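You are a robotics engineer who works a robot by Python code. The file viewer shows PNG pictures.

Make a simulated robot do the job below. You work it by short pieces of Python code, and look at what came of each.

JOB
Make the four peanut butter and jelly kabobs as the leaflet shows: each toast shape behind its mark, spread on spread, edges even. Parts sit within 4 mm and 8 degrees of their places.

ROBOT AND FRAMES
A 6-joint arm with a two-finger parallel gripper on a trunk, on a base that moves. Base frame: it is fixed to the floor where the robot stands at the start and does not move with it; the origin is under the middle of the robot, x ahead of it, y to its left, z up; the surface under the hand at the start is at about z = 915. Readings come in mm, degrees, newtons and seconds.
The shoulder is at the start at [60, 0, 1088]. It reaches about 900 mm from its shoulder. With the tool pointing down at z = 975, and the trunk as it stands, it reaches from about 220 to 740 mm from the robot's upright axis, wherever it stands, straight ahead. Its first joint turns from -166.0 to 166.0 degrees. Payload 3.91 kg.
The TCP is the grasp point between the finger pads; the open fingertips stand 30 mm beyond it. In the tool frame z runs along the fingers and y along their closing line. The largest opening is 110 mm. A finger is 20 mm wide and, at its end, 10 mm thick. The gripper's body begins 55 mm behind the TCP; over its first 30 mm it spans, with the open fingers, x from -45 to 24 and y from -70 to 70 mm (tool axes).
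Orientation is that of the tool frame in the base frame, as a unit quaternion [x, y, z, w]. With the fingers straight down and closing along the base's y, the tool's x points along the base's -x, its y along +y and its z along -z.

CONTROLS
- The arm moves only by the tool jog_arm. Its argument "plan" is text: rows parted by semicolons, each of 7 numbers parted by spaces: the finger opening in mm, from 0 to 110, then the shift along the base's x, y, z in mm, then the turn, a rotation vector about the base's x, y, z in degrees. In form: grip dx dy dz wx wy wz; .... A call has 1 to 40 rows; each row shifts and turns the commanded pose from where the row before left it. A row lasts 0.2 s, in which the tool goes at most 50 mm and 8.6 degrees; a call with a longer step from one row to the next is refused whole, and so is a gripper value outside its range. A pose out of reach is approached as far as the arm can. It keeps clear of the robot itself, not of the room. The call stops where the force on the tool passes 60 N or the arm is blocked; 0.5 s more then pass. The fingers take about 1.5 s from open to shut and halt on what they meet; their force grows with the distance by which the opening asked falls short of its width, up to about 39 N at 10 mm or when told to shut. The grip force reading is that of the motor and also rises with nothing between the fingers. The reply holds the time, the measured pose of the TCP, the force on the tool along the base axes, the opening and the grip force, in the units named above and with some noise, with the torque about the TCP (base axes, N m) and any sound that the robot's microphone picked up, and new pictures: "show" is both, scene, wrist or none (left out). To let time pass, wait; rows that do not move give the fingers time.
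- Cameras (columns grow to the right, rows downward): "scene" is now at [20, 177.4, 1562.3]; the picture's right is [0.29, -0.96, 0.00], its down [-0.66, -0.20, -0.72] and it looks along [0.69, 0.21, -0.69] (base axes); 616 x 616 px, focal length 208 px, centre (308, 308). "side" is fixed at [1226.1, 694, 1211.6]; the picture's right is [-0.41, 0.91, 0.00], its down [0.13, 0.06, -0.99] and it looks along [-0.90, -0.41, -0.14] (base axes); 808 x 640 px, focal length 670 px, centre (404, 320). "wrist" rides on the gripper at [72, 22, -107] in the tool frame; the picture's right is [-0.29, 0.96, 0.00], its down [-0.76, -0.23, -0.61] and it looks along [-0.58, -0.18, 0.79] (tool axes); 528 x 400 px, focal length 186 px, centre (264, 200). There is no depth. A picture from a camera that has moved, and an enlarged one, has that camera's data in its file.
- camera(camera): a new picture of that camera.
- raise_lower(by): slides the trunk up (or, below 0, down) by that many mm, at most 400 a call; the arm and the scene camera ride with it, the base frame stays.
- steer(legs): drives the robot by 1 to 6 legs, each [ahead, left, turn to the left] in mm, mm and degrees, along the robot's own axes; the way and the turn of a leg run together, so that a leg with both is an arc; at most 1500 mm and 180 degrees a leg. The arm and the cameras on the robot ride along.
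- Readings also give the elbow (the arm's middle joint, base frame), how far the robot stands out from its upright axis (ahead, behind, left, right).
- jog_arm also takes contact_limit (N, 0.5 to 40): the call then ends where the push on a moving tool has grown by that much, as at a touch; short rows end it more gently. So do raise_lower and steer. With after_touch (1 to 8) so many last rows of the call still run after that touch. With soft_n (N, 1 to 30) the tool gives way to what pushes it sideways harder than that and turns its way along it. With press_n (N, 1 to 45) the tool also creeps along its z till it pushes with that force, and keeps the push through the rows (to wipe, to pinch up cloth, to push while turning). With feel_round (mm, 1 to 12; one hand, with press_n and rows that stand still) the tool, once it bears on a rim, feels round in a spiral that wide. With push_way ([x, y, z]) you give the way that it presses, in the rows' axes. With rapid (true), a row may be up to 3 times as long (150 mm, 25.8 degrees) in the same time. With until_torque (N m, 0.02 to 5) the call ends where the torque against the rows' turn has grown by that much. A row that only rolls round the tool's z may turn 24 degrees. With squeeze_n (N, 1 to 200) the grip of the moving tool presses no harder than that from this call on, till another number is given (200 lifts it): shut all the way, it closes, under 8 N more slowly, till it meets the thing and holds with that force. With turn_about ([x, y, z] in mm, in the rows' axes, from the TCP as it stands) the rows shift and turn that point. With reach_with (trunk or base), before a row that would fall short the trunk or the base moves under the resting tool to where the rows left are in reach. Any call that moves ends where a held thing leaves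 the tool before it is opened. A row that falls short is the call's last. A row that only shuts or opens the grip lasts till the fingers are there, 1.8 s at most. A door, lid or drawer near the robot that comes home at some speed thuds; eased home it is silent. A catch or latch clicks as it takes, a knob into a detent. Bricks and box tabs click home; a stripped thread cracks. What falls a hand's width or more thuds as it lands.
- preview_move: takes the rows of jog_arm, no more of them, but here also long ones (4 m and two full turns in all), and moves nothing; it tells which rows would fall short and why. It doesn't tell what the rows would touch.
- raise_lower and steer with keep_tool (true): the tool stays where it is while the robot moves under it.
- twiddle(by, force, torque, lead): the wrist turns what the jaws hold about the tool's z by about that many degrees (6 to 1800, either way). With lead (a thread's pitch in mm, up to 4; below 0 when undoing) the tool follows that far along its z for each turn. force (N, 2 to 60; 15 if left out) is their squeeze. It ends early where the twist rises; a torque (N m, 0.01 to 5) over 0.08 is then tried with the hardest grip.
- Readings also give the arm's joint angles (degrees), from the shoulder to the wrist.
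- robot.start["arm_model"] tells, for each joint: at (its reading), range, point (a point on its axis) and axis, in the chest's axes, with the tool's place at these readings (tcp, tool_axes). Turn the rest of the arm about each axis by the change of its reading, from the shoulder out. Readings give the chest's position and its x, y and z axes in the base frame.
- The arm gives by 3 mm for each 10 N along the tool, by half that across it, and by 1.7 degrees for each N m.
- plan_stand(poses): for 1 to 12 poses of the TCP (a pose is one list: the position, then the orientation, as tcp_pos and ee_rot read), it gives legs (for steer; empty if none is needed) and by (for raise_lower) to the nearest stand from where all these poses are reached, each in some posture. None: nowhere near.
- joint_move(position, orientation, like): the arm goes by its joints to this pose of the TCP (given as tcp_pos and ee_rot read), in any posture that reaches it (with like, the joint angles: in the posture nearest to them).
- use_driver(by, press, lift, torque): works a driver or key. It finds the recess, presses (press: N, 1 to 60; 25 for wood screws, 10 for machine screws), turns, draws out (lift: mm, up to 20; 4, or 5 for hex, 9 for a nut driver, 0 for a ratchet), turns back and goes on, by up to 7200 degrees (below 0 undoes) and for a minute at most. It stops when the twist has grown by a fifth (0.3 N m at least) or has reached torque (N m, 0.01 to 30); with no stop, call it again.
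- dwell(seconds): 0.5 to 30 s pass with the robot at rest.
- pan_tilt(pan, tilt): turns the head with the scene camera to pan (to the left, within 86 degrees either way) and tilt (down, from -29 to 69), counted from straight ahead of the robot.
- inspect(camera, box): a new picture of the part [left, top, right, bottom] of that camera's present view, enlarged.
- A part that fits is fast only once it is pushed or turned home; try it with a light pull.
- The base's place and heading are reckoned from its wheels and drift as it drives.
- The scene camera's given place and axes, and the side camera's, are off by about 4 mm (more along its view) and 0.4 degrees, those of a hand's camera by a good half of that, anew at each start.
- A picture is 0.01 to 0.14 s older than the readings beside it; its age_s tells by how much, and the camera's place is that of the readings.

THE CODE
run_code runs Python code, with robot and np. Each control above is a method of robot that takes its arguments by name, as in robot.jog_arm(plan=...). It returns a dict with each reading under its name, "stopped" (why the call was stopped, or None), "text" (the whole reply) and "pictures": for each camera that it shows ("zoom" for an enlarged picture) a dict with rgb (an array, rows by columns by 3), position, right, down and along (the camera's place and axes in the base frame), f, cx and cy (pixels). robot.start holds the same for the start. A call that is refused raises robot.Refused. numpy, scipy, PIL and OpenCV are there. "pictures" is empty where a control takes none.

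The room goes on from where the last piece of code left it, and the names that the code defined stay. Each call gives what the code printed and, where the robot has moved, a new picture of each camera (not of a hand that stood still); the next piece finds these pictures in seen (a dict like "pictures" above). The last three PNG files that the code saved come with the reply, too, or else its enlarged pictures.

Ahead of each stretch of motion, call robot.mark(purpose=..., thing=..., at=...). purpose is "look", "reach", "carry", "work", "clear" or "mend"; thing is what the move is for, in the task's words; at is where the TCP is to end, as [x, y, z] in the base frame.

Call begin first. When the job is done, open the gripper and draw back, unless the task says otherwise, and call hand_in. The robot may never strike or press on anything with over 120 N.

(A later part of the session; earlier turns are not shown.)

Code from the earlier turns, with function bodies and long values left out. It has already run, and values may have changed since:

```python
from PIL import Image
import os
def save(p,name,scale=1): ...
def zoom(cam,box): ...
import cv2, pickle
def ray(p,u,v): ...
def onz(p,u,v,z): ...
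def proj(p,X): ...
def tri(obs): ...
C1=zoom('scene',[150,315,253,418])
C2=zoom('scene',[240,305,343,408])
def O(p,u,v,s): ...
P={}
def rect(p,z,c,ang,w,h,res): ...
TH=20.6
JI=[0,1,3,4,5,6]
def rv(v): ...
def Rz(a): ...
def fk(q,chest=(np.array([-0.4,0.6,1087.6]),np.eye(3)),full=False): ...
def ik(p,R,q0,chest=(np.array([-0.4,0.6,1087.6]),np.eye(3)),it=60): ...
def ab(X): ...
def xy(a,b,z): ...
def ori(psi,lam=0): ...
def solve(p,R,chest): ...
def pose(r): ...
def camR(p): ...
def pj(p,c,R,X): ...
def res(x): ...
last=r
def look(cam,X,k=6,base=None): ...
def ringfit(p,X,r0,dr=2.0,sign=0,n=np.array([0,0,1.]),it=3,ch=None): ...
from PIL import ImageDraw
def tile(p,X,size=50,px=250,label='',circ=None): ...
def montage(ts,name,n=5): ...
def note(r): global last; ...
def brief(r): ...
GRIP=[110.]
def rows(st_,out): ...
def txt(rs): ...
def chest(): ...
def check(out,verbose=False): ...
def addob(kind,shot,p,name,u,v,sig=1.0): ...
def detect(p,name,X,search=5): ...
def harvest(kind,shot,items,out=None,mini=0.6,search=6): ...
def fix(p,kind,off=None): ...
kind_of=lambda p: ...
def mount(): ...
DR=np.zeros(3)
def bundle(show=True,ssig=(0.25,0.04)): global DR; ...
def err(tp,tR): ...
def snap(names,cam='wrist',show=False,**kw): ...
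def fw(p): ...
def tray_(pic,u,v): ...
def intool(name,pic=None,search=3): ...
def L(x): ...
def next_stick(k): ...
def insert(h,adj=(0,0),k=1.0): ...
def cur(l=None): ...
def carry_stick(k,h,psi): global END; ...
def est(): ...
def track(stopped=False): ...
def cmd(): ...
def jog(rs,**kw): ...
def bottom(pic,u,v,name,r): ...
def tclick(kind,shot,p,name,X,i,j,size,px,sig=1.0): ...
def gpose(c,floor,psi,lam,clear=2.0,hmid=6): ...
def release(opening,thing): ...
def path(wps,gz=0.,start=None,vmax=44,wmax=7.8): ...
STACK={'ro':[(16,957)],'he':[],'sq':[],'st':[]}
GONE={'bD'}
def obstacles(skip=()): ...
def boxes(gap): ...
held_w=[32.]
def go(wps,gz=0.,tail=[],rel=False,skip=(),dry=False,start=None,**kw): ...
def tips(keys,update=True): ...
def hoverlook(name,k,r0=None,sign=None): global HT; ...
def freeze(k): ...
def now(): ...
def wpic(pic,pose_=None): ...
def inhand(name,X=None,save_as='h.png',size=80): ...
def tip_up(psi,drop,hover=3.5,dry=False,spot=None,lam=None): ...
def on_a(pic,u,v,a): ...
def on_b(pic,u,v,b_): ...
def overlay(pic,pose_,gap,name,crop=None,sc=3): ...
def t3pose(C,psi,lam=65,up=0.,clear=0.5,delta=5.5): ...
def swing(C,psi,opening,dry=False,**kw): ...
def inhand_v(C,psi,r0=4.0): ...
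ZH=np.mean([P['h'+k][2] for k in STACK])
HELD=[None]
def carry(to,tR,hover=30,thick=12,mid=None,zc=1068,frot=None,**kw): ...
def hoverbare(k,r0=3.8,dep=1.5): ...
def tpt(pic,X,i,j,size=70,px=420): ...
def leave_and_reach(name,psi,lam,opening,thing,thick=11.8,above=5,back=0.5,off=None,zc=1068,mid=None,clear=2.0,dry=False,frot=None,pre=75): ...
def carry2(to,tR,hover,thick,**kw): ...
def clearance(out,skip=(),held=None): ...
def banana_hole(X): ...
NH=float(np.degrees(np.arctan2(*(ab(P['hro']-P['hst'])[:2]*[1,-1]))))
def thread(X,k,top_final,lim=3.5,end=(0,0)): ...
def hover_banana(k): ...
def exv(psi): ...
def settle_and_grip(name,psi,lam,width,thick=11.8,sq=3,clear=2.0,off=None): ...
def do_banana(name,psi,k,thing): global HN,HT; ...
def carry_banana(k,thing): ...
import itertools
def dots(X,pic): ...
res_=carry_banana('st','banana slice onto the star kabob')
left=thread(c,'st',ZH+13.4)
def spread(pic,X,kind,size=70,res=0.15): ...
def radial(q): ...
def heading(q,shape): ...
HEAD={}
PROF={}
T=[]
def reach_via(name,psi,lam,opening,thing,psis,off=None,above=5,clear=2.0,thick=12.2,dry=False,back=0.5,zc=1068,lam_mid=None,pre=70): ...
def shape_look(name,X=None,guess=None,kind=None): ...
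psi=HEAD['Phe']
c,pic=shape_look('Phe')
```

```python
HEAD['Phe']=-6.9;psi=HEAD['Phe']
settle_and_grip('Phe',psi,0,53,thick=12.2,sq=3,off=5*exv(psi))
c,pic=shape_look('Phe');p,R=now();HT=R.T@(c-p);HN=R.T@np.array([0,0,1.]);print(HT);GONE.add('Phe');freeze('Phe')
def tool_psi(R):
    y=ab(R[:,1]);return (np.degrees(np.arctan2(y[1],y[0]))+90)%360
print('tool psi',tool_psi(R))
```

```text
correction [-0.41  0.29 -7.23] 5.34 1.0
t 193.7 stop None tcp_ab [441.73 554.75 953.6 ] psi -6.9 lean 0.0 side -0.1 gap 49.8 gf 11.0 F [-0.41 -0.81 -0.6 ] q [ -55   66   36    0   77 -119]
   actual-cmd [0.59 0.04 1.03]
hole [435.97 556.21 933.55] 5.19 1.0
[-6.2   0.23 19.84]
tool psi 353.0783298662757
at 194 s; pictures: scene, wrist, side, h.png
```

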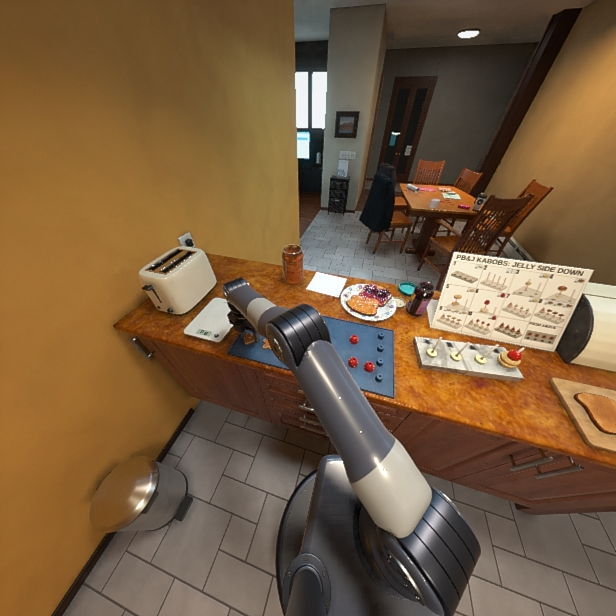

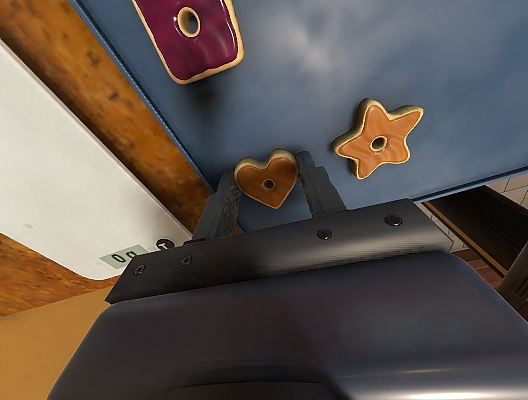

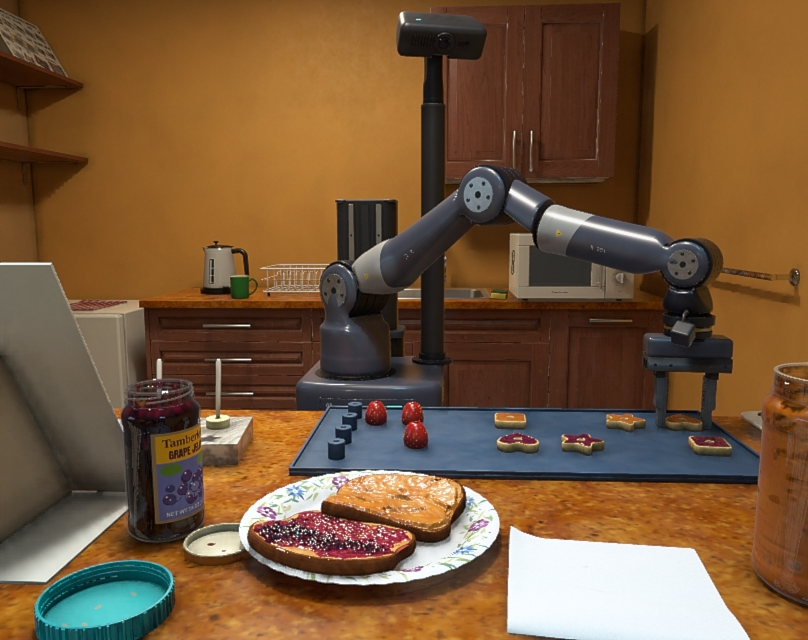

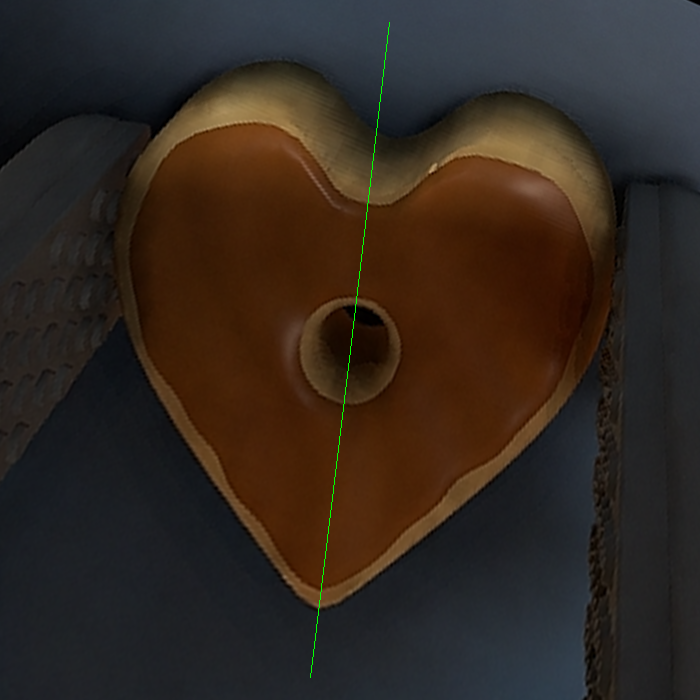

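```python
def carry_toast(name,k,thing,top,hover=12,psi=None,**kw):
    HELD[0]=(HT-6*HN,HN,29,6);tR=ori(180+NH if psi is None else psi,np.degrees(np.arctan2(HN[0],-HN[2])))
    robot.mark(purpose='carry',thing=thing,at=L(P['h'+k]+[0,0,top]-tR@HT))
    r=carry(P['t'+k],tR,hover=hover,**kw)
    return r
def hover_toast(name,k,h):
    p,R=now();X=p+R@HT;pic=wpic(look('wrist',X-[0,0,6],base=last['w'],k=3.5));c,rr,rms,inl=detect(pic,name,X,2.5)
    print('hole in hand',R.T@(c-p),'was',HT,rr,inl,'tip-hole',ab(P['t'+k]-c))
    fc=fix(look('scene',P['t'+k]),'c');im=Image.fromarray(tile(pic,c,70,420,'hole',rr));d=ImageDraw.Draw(im);n={'st':5,'sq':4,'he':2}[k]
    for i in range(n):
        a=np.radians(h+360*i/n+(45 if n==4 else 0));d.line([(210,210),(210-200*np.sin(a),210-200*np.cos(a))],fill=(0,255,0))
    montage([np.array(im),tile(fc,c,70,420,'scene hole',rr),tile(fc,P['t'+k],70,420,'scene tip',1.75)],'m.png',3)
    ring=[x for x in ('tro','the','tsq','tst') if x!='t'+k]
    return c,pic,fc
r=carry_toast('Phe','he','peanut butter heart onto its kabob',24.7)
if not r['stopped']: c,pic,fc=hover_toast('Phe','he',180+NH)
```

```text
clear: floor 13.0 [('held/stick he', 12.0), ('Pst', 19.4), ('held/stick st', 21.9), ('held/stick sq', 22.0), ('stick st', 23.5)]
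t 199.9 stop None tcp_ab [ 547.78 -250.23 1082.7 ] psi -173.2 lean 0.1 side 0.1 gap 50.5 gf 5.6 F [ 0.16  0.15 -0.5 ] q [ 30  45  54   0  82 -37]
   actual-cmd [-1.33 -0.42 -0.09]
  err ab [-1.4  -0.2   0.18] rot [0.18 0.11 0.15] tcp est [ 547.98 -249.72 1082.45]
hole in hand [-6.34  0.23 19.84] was [-6.2   0.23 19.84] 5.19 0.83 tip-hole [  1.39   0.37 -24.3 ]
at 200 s; pictures: scene, wrist, side, m.png
```

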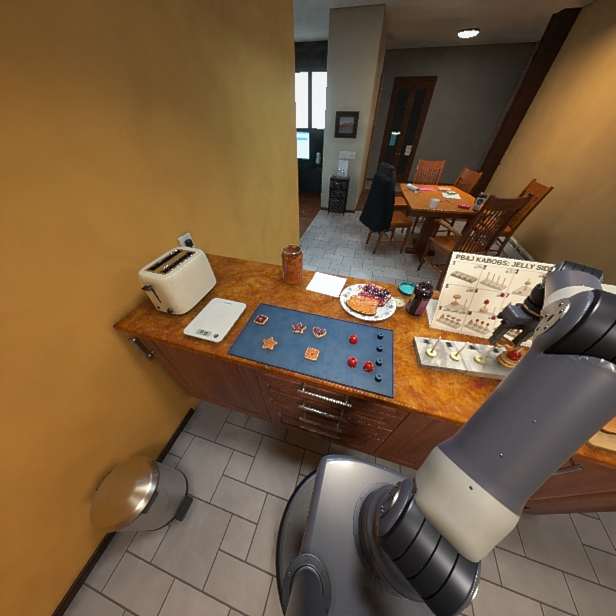

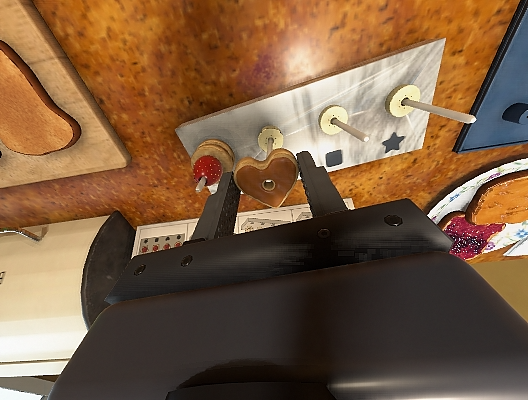

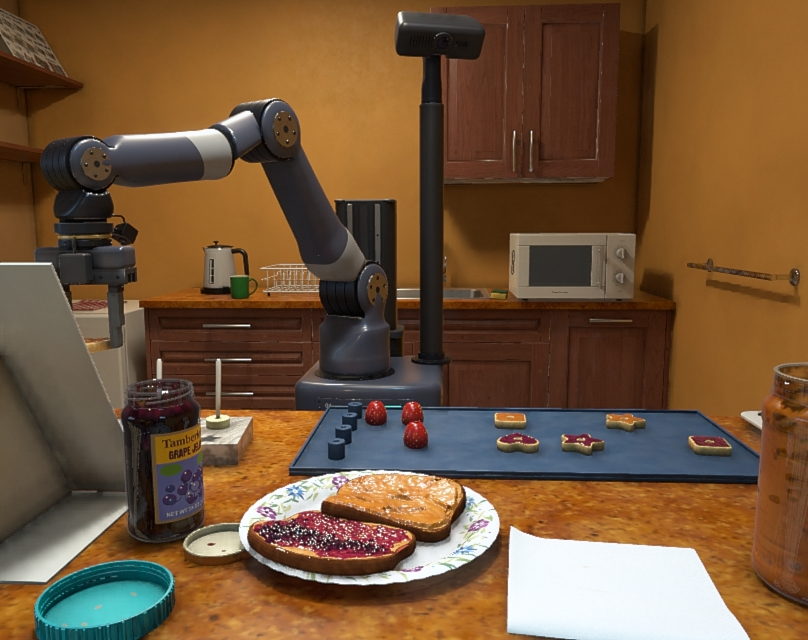

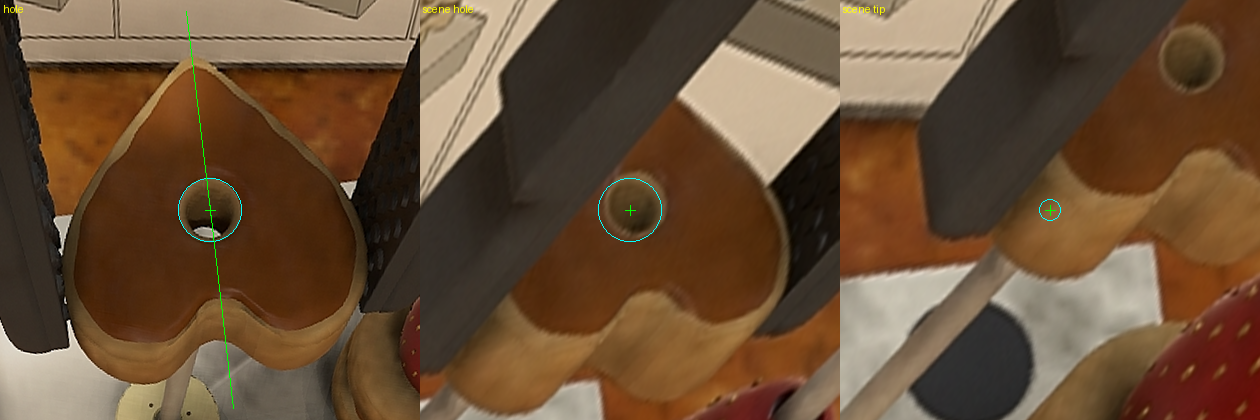

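```python
def final_pos(k):
    p,R=now();e=ab(p+R@HT-P['h'+k]);print('hole rel. to axis',e);return e
left=thread(c+xy(0.5,-0.3,0),'he',ZH+25.1)
e=final_pos('he')
assert left<2.5 and np.hypot(*e[:2])<2.5
STACK['he'].append((27,ZH+24.7));HELD[0]=None;release(62,'peanut butter heart')
K=look('wrist',P['hhe']+[0,0,24],base=last['w'],k=3);save(K,'k.png',1.0)
psi=180+HEAD['Psq']
leave_and_reach('Psq',psi,0,60,'peanut butter square',thick=12.2)
ts=snap(['Pst','Jst','Psq','Jhe'],search=3,mini=0.8);bundle(show=False,ssig=(0.6,0.08))
c,pic=shape_look('Psq');tips(['he','sq','st'])
```

```text
t 204.1 stop None tcp_ab [ 549.87 -243.54  991.3 ] psi -173.2 lean 0.2 side 0.2 gap 50.5 gf 5.5 F [0.52 0.23 0.4 ] q [ 29  50  61   0  69 -36]
   actual-cmd [-0.78 -0.03 -0.4 ]
left to go -0.2123370112194607
hole rel. to axis [-0.39  0.85 25.76]
t 204.8 stop None tcp_ab [ 549.84 -244.49  990.2 ] psi -173.2 lean 0.2 side 0.3 gap 61.9 gf 0.1 F [ 0.07 -0.67 -0.2 ] q [ 29  50  61   0  69 -36]
   ['mean force: [0.01, -0.12, 0.06]']
   actual-cmd [-0.7  -0.62 -1.09]
   clear: floor 5.8 [('Psq', 3.0), ('part he 1', 5.8), ('part ro 2', 11.3), ('part ro 1', 12.2), ('part ro 3', 16.3)]
t 210.2 stop None tcp_ab [435.19 311.39 958.  ] psi 176.1 lean 0.0 side -0.1 gap 60.9 gf 0.2 F [-0.39 -0.18 -1.1 ] q [-37  40  86   0  54  40]
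   actual-cmd [-0.73  1.05 -0.08]
  err ab [-1.24  1.17  0.4 ] rot [ 0.02 -0.09  0.21] tcp est [434.43 311.59 958.93]
hole [435.6  310.24 933.84] 5.36 1.0
tip he [ 555.5  -242.53 1038.43] moved [0.   6.05] bright 220
tip sq [ 539.91 -163.64 1038.43] moved [-0.1   0.05] bright 230
tip st [ 539.09  -84.19 1038.43] moved [ 0.   -0.05] bright 229
at 210 s; pictures: scene, wrist, side, k.png, h.png, t.png
```

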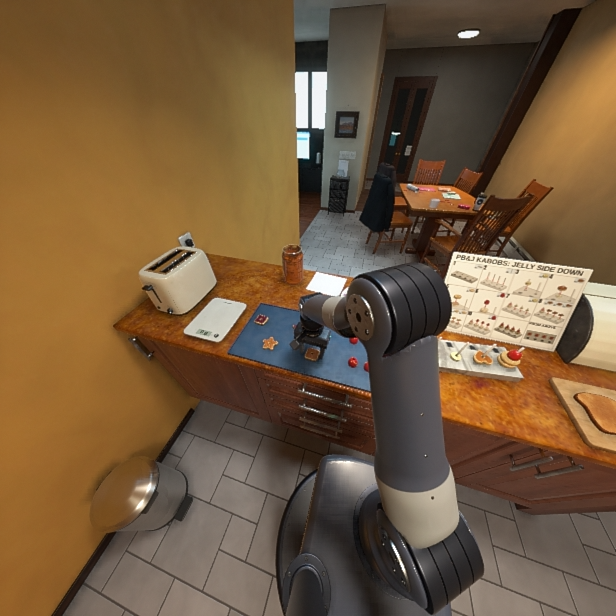

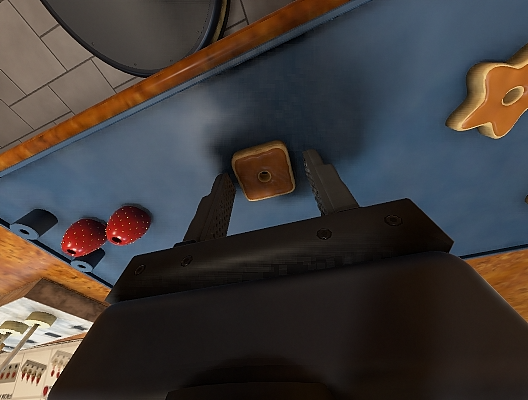

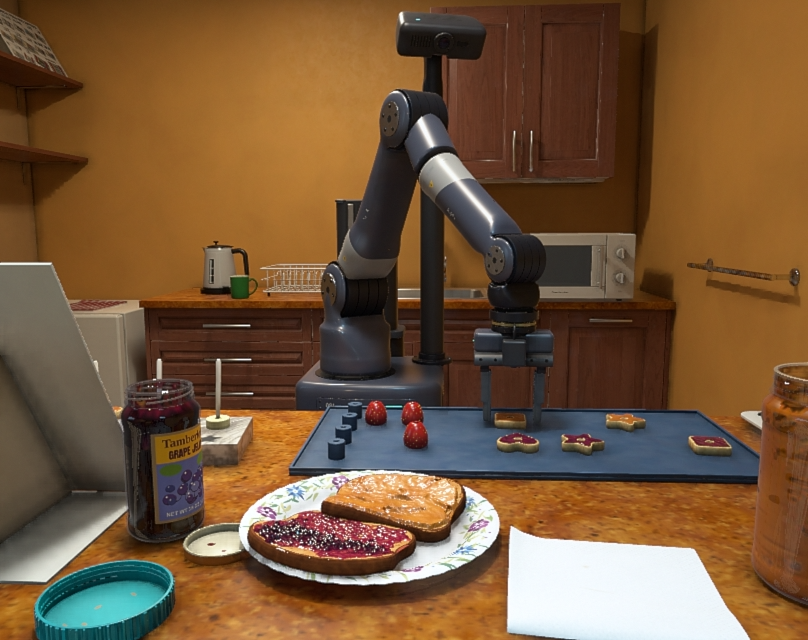

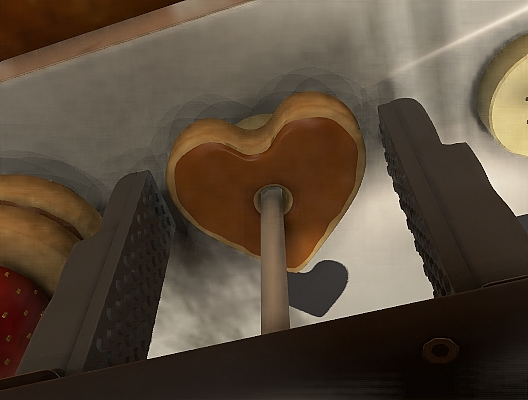

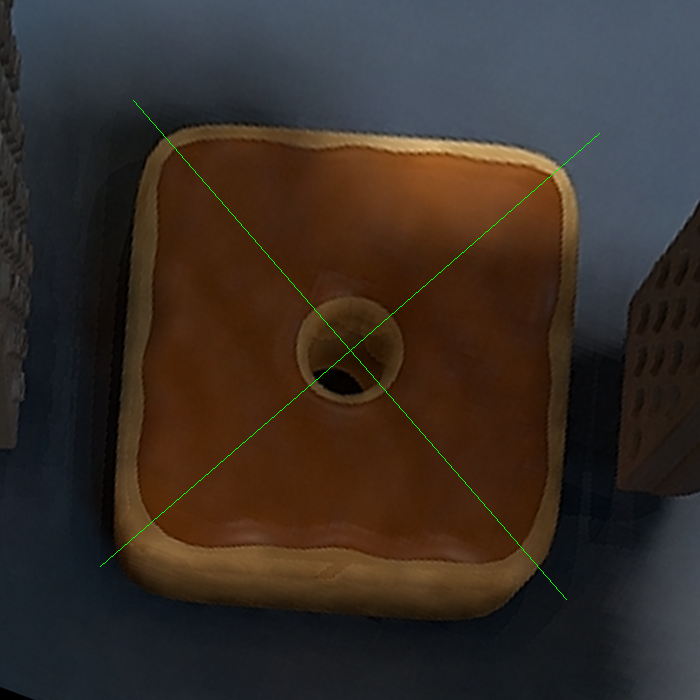

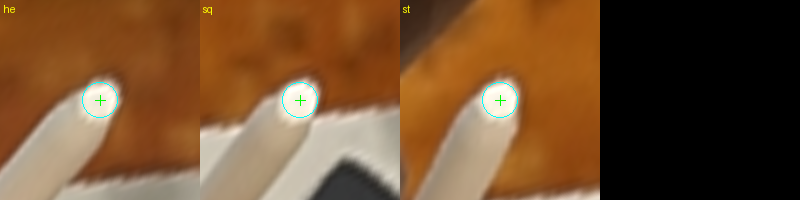

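```python
HEAD['Psq']=-3.6;psi=180+HEAD['Psq']
settle_and_grip('Psq',psi,0,44.5,thick=12.2,sq=3)
c,pic=shape_look('Psq');p,R=now();HT=R.T@(c-p);HN=R.T@np.array([0,0,1.]);print(HT);GONE.add('Psq');freeze('Psq');os.remove('h.png')
assert 38<last['finger_gap']<45 and HT[2]<23
r=carry_toast('Psq','sq','peanut butter square onto its kabob',24.7)
if not r['stopped']: c,pic,fc=hover_toast('Psq','sq',180+NH)
```

```text
correction [ 0.47 -1.51 -4.83] 5.36 1.0
t 211.7 stop None tcp_ab [436.8  308.86 953.6 ] psi 176.2 lean 0.1 side -0.3 gap 43.2 gf 4.3 F [ 1.47 -0.34  2.3 ] q [-37  40  86   0  54  40]
   actual-cmd [ 0.97 -0.25  0.42]
hole [436.15 309.15 933.84] 5.23 1.0
[ 0.71  0.49 20.23]
   clear: floor 13.8 [('held/stick sq', 12.0), ('held/stick st', 21.7), ('stick sq', 22.4), ('stick st', 24.2), ('held/Jhe', 46.6)]
t 216.2 stop None tcp_ab [ 539.94 -166.52 1082.2 ] psi -173.5 lean 0.1 side 0.0 gap 43.2 gf 4.9 F [-0.45 -0.9   0.8 ] q [ 22  38  66   0  76 -29]
   actual-cmd [ 0.08 -1.73 -0.57]
  err ab [ 0.4  -1.72 -1.22] rot [-0.12  0.03 -0.19] tcp est [ 541.09 -165.77 1081.43]
hole in hand [ 0.52  0.52 20.23] was [ 0.71  0.49 20.23] 5.17 0.86 tip-hole [  0.01   2.06 -23.16]
at 216 s; pictures: scene, wrist, side, m.png
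```

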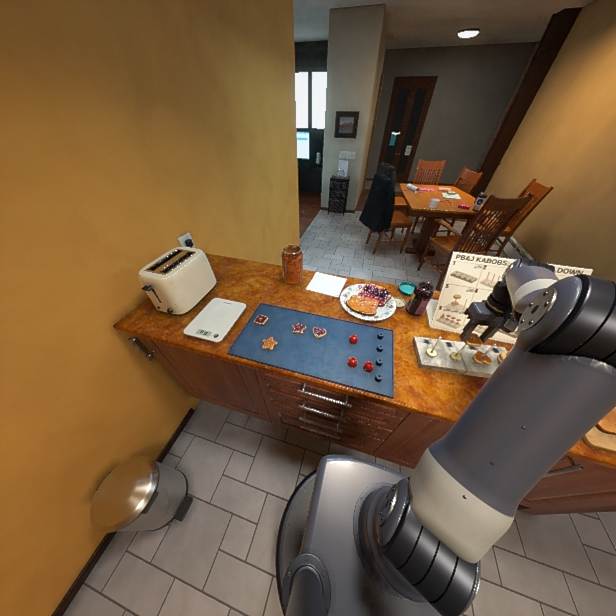

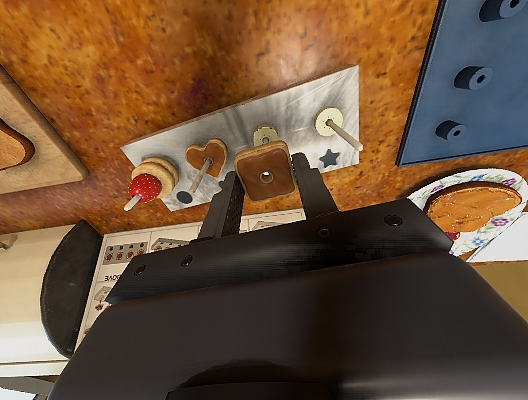

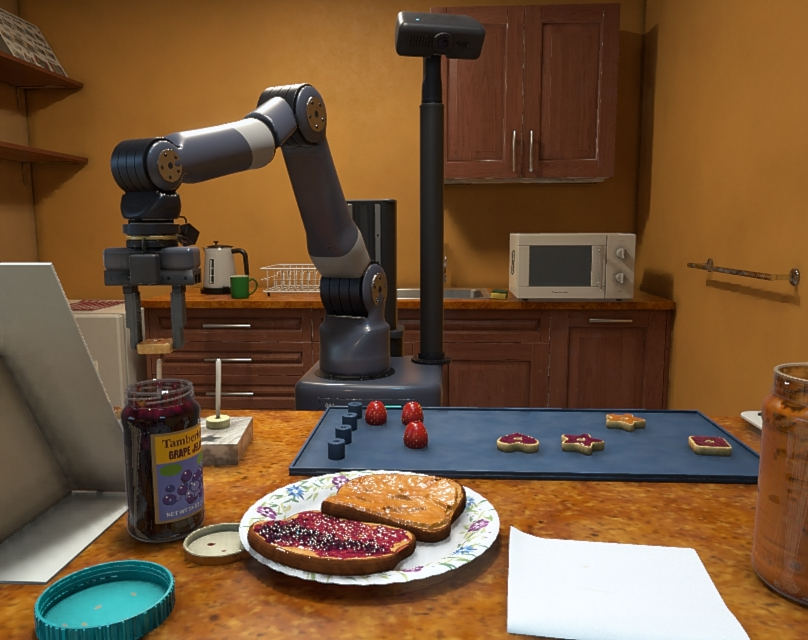

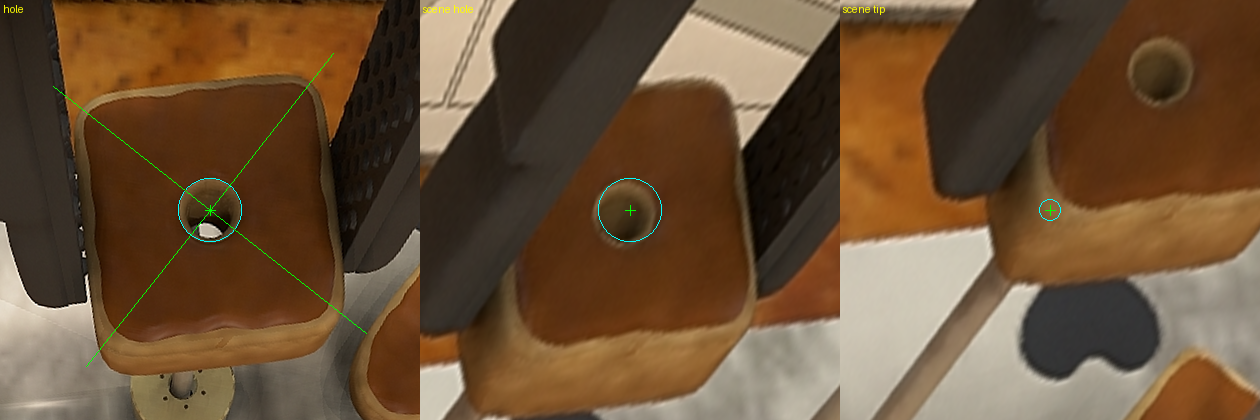

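```python
left=thread(c+xy(-0.3,0.4,-0.4),'sq',ZH+25.1)
e=final_pos('sq')
assert left<2.5 and np.hypot(*e[:2])<2.5
STACK['sq'].append((24,ZH+24.7));HELD[0]=None;release(55,'peanut butter square')
K=look('wrist',P['hsq']+[0,0,24],base=last['w'],k=3);save(K,'k.png',1.0)
psi=216+HEAD['Pst']
leave_and_reach('Pst',psi,0,70,'peanut butter star',thick=12.2,off=6*exv(psi))
ts=snap(['Pst','Jst','Jsq','Jhe'],search=3,mini=0.8);bundle(show=False,ssig=(0.6,0.08))
c,pic=shape_look('Pst');tips(['he','sq','st'])
```

```text
t 220.5 stop None tcp_ab [ 549.18 -164.65  995.4 ] psi -173.5 lean 0.1 side 0.0 gap 43.2 gf 3.9 F [ 0.22 -0.83 -0.7 ] q [ 21  44  70   0  65 -29]
   actual-cmd [0.62 0.34 1.18]
left to go 1.9253311516595204
hole rel. to axis [ 0.88  1.7  28.31]
t 221.0 stop None tcp_ab [ 549.05 -165.57  993.6 ] psi -173.5 lean 0.2 side -0.1 gap 55.0 gf 0.1 F [-0.71  0.38  0.7 ] q [ 21  45  70   0  65 -29]
   ['mean force: [0.17, -0.04, 0.29]']
   actual-cmd [0.46 0.27 0.63]
   clear: floor 5.7 [('part sq 1', 6.6), ('Pst', 8.0), ('part he 1', 14.6), ('stick sq', 21.3), ('part sq 0', 21.6)]
t 226.8 stop None tcp_ab [433.7  471.99 956.  ] psi -139.7 lean 0.1 side 0.1 gap 69.4 gf 0.1 F [-0.08 -0.5   0.  ] q [-50  54  60   0  66   9]
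   actual-cmd [ 0.78  1.02 -1.76]
  err ab [ 0.34  1.09 -1.33] rot [-0.11  0.06 -0.29] tcp est [432.26 471.59 957.11]
hole [436.32 474.29 933.64] 5.34 1.0
tip he [ 555.6  -242.58 1038.43] moved [ 0.1  -0.05] bright 218
tip sq [ 546.71 -160.09 1038.43] moved [6.8  3.55] bright 226
tip st [ 539.19  -84.24 1038.43] moved [ 0.1  -0.05] bright 229
at 227 s; pictures: scene, wrist, side, k.png, h.png, t.png
```

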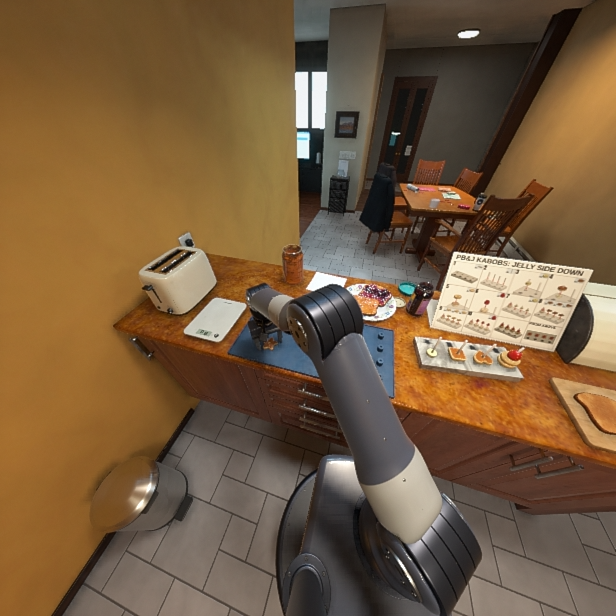

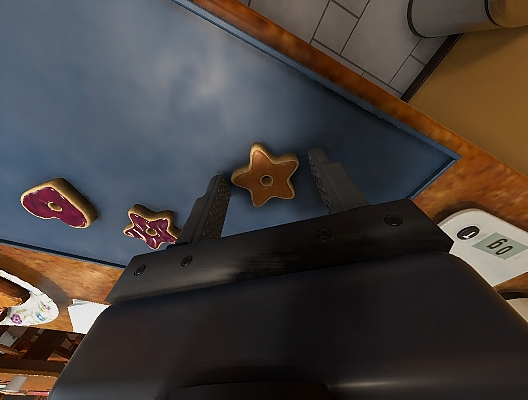

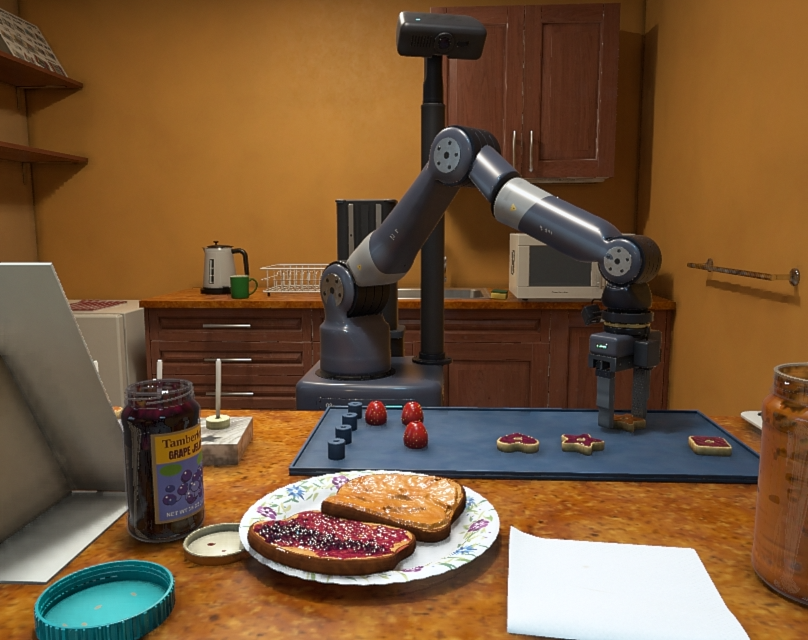

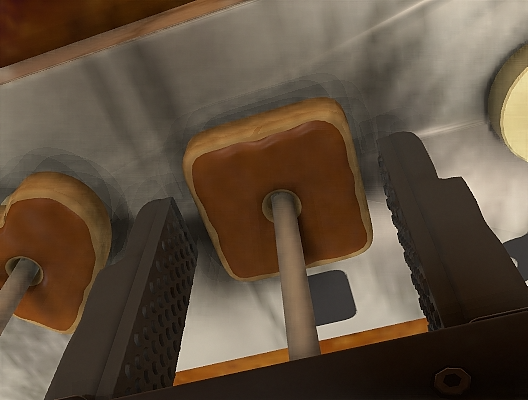

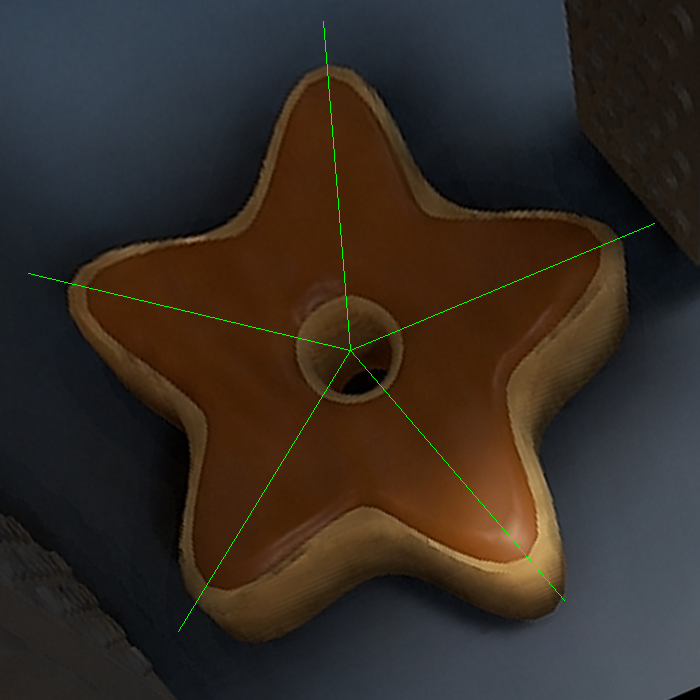

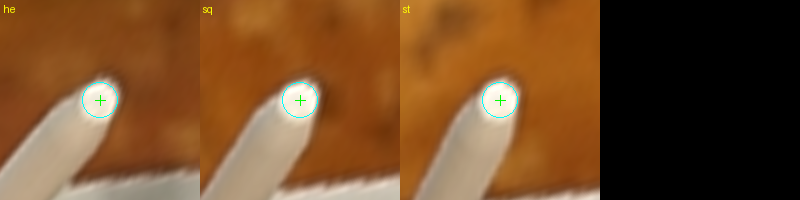

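```python
HEAD['Pst']=5.4;psi=216+HEAD['Pst']
settle_and_grip('Pst',psi,0,55,thick=12.2,sq=3,off=7*exv(psi))
c,pic=shape_look('Pst');p,R=now();HT=R.T@(c-p);HN=R.T@np.array([0,0,1.]);print(HT);GONE.add('Pst');freeze('Pst')
Image.open('h.png').resize((450,450)).save('h.png')
assert 47<last['finger_gap']<56 and HT[2]<23
r=carry_toast('Pst','st','peanut butter star onto its kabob',24.7)
if not r['stopped']: c,pic,fc=hover_toast('Pst','st',180+NH)
```

```text
correction [-1.72 -2.56 -3.38] 5.34 1.0
t 229.3 stop None tcp_ab [428.71 468.09 953.7 ] psi -138.3 lean -0.0 side -0.2 gap 51.9 gf 10.3 F [ 0.6  -0.97 -0.1 ] q [-51  54  61   0  65   8]
   actual-cmd [-1.44  0.39 -0.38]
hole [434.83 473.85 933.64] 5.16 0.99
[-7.94  0.17 20.82]
   clear: floor 15.6 [('held/stick st', 12.0), ('stick st', 25.9), ('stick sq', 39.9), ('held/stick sq', 45.8), ('Jst', 67.7)]
t 234.0 stop None tcp_ab [ 530.14  -84.   1083.2 ] psi -173.2 lean -0.2 side -0.2 gap 52.9 gf 5.7 F [ 0.26 -0.74 -0.5 ] q [ 13  32  74   0  74 -21]
   actual-cmd [-0.63  0.78  0.12]
  err ab [-0.6   0.57  0.08] rot [-0.07 -0.19  0.06] tcp est [ 530.7   -84.76 1083.33]
hole in hand [-8.06  0.13 20.82] was [-7.94  0.17 20.82] 5.15 0.83 tip-hole [  0.7   -0.9  -24.04]
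at 234 s; pictures: scene, wrist, side, h.png, m.png
```

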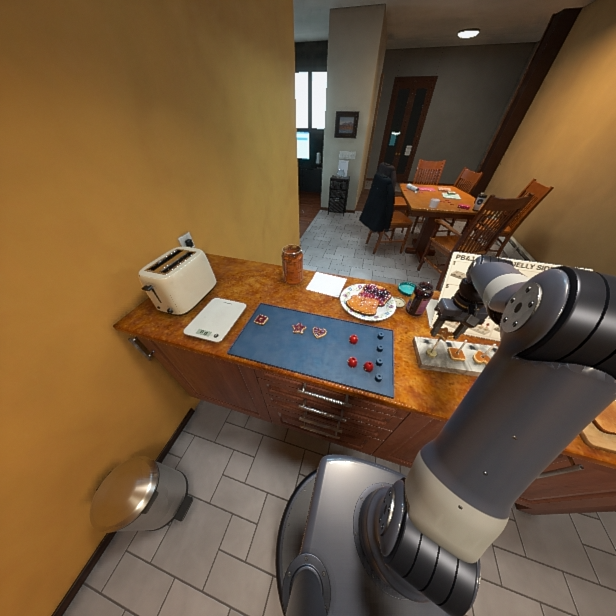

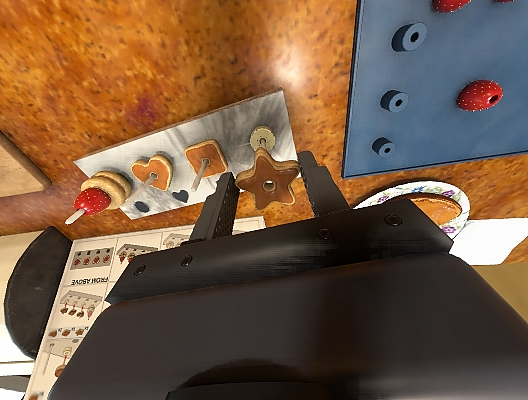

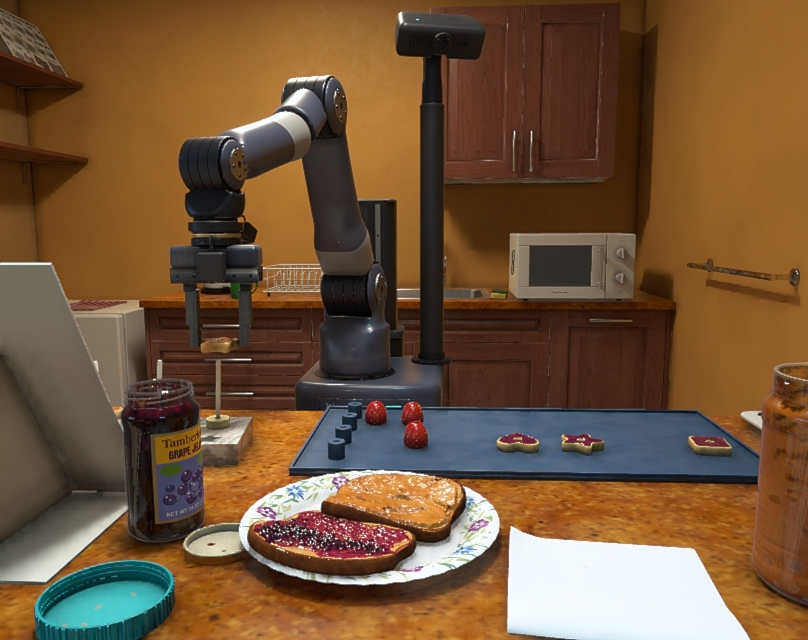

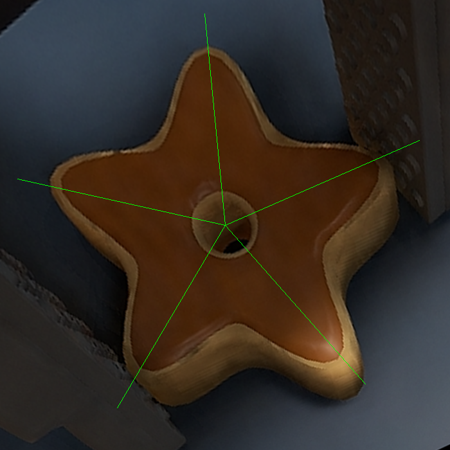

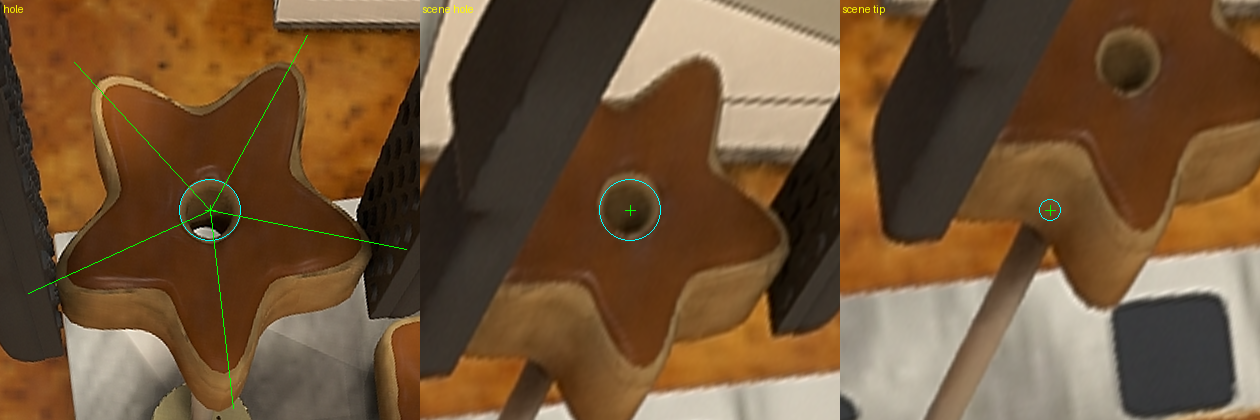

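```python
left=thread(c+xy(0.3,0.1,0),'st',ZH+25.1,end=(0,-0.3))
e=final_pos('st')
assert left<2.5 and np.hypot(*e[:2])<2.5
STACK['st'].append((28,ZH+24.7));HELD[0]=None;release(64,'peanut butter star')
FLOOR=P['Jst'][2]-12.2;print('floor',FLOOR)
import io,contextlib
def quiet(f,*a,**k):
    with contextlib.redirect_stdout(io.StringIO()): return f(*a,**k)
def test(g,psi,lam,gap,skip):
    R=ori(psi,lam);p=g-28*R[:,2];q=solve(p,R,chest())
    if q is None: return None,-1
    held_w[0]=gap;return np.round(q[JI]).astype(int),round(quiet(clearance,[(p,R,gap+10)],skip),1)
for nm,h,skip,opts in (('sq',22,('Jsq',),[(436,330,90),(436,330,100),(436,360,100),(436,360,110)]),('st',31,('Jsq','Jst'),[(436,310,105),(436,340,118)]),('he',14,('Jsq','Jst','Jhe'),[(470,360,-50),(470,400,-45),(480,380,-65),(500,340,-40)])):
    for a_,b_,ps in opts:
        g=xy(a_,b_,FLOOR+h);print(nm,a_,b_,ps,test(g,ps,-55 if nm!='he' else -52,50,skip),test(g,ps,65,50,skip))
for dz in (0,45,80): print('he4',test(P['hhe']+xy(-8,0,31+dz),NH,-25,52,('part he 1',)))
```

```text
t 238.4 stop None tcp_ab [529.41 -91.63 991.3 ] psi -173.2 lean -0.1 side -0.1 gap 52.9 gf 6.1 F [ 0.21 -0.29  0.  ] q [ 14  39  80   0  60 -22]
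   actual-cmd [-1.26  0.17 -0.85]
left to go -1.0264935499940293
hole rel. to axis [-1.28 -0.54 24.95]
t 239.0 stop None tcp_ab [529.18 -91.97 991.8 ] psi -173.2 lean -0.1 side -0.1 gap 64.1 gf 0.1 F [ 0.4   0.49 -0.1 ] q [ 14  39  80   0  60 -22]
   ['mean force: [-0.33, 0.0, 0.22]']
   actual-cmd [-1.05 -0.12 -0.08]
floor 921.4311392753121
sq 436 330 90 (array([-53,  68,  48, -32, 109, 145]), np.float64(15.7)) (array([-14,  48, 103,  89,  62,  31]), np.float64(15.1))
sq 436 330 100 (array([-56,  65,  55, -37, 102, 141]), np.float64(15.7)) (array([-13,  51,  96,  78,  68,  36]), np.float64(15.1))
sq 436 360 100 (array([-57,  69,  47, -36, 107, 140]), np.float64(15.7)) (array([-17,  52,  95,  80,  66,  37]), np.float64(15.1))
sq 436 360 110 (array([-59,  65,  55, -40,  99, 137]), np.float64(15.7)) (array([-17,  55,  87,  71,  73,  40]), np.float64(15.1))
st 436 310 105 (array([-56,  60,  63, -39,  97, 140]), np.float64(24.7)) (array([-10,  51,  93,  71,  73,  37]), np.float64(14.7))
st 436 340 118 (array([-60,  59,  66, -45,  91, 135]), np.float64(24.7)) (array([-15,  56,  82,  63,  80,  42]), np.float64(24.1))
he 470 360 -50 (array([ -20,   60,   65,   48,   83, -129]), np.float64(7.9)) (array([-62,  65,  64, -58,  89, -47]), np.float64(7.1))
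he 470 400 -45 (array([ -24,   64,   56,   47,   86, -126]), np.float64(7.9)) (array([-64,  67,  59, -59,  89, -50]), np.float64(7.1))
he 480 380 -65 (array([ -21,   57,   73,   56,   70, -125]), np.float64(7.9)) (array([-59,  75,  41, -52, 105, -51]), np.float64(7.1))
he 500 340 -40 (array([ -19,   67,   50,   42,   95, -131]), np.float64(7.9)) (array([-59,  61,  74, -67,  78, -46]), np.float64(7.1))
he4 (array([ 24,  65,  35, -13, 102, 149]), np.float64(11.1))
he4 (array([ 24,  63,  31, -13, 108, 147]), np.float64(25.7))
he4 (array([ 24,  62,  27, -14, 113, 146]), np.float64(30.5))
at 239 s; pictures: scene, wrist, side
```

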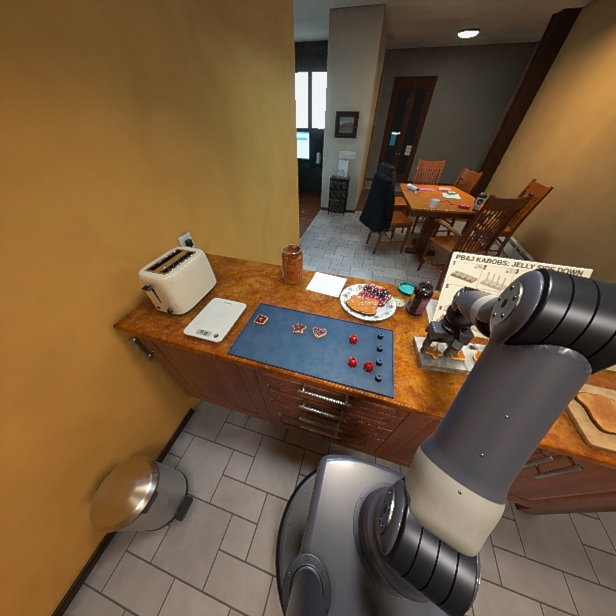

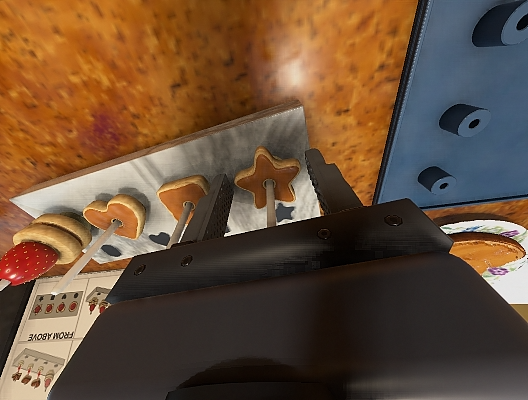

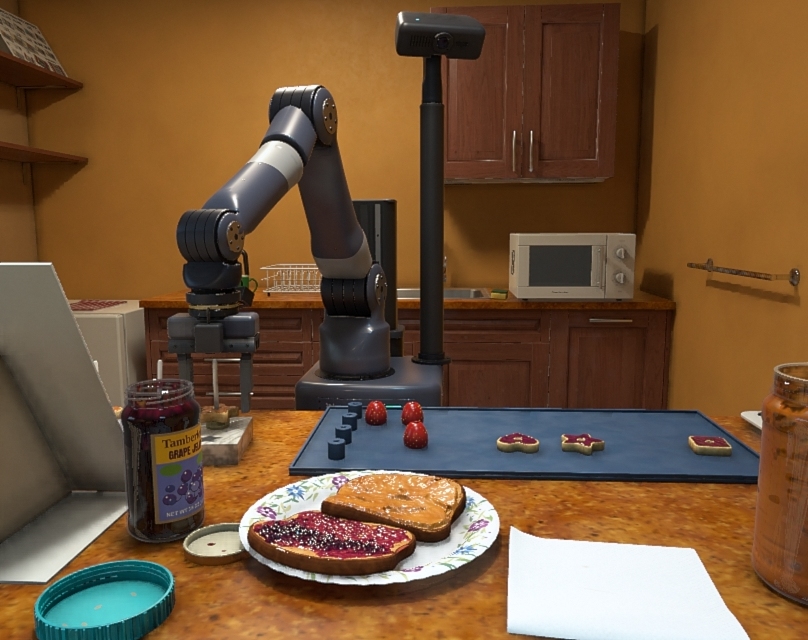

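```python
psi=90+HEAD['Jsq']
leave_and_reach('Jsq',psi,35,62,'jelly square',thick=12.2,above=6,clear=1.2,dry=True)
leave_and_reach('Jsq',psi,35,62,'jelly square',thick=12.2,above=6,clear=1.2)
ts=snap(['Jsq','Jst','Jhe'],search=3,mini=0.8);bundle(show=False,ssig=(0.6,0.08))
c,pic=shape_look('Jsq');Image.open('h.png').resize((500,500)).save('h.png');tips(['he','sq','st'])
pcs=look('scene',P['hsq']+[0,0,20]);save(pcs,'a.png',1.4)
```

```text
qmin [-41.  32.  49.  -0.  45. -22.] qmax [ 14.  62.  79.  33.  79. 122.] maxstep [ 4.  3.  4.  3.  5. 10.]
   clear: floor 7.1 [('Jsq', 4.0), ('part st 1', 5.7), ('part sq 1', 11.3), ('stick sq', 19.5), ('stick st', 20.2)]
rows 23
   clear: floor 7.1 [('Jsq', 4.0), ('part st 1', 5.7), ('part sq 1', 11.3), ('stick sq', 19.5), ('stick st', 20.2)]
t 244.7 stop None tcp_ab [537.47 542.59 961.4 ] psi 82.9 lean 34.5 side -0.1 gap 62.2 gf 0.0 F [ 0.43  0.58 -0.5 ] q [-41  62  51  33  45 119]
   actual-cmd [-0.06 -1.61  2.38]
  err ab [-0.64 -1.53  2.65] rot [-0.43 -0.06  0.03] tcp est [536.76 543.18 961.52]
hole [538.65 555.69 933.6 ] 5.37 1.0
tip he [ 555.7  -242.53 1038.43] moved [0.1  0.05] bright 218
tip sq [ 546.31 -159.84 1038.43] moved [-0.4   0.25] bright 223
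tip st [ 537.89  -89.69 1038.43] moved [-1.3  -5.45] bright 231
at 245 s; pictures: scene, wrist, side, h.png, t.png, a.png
```

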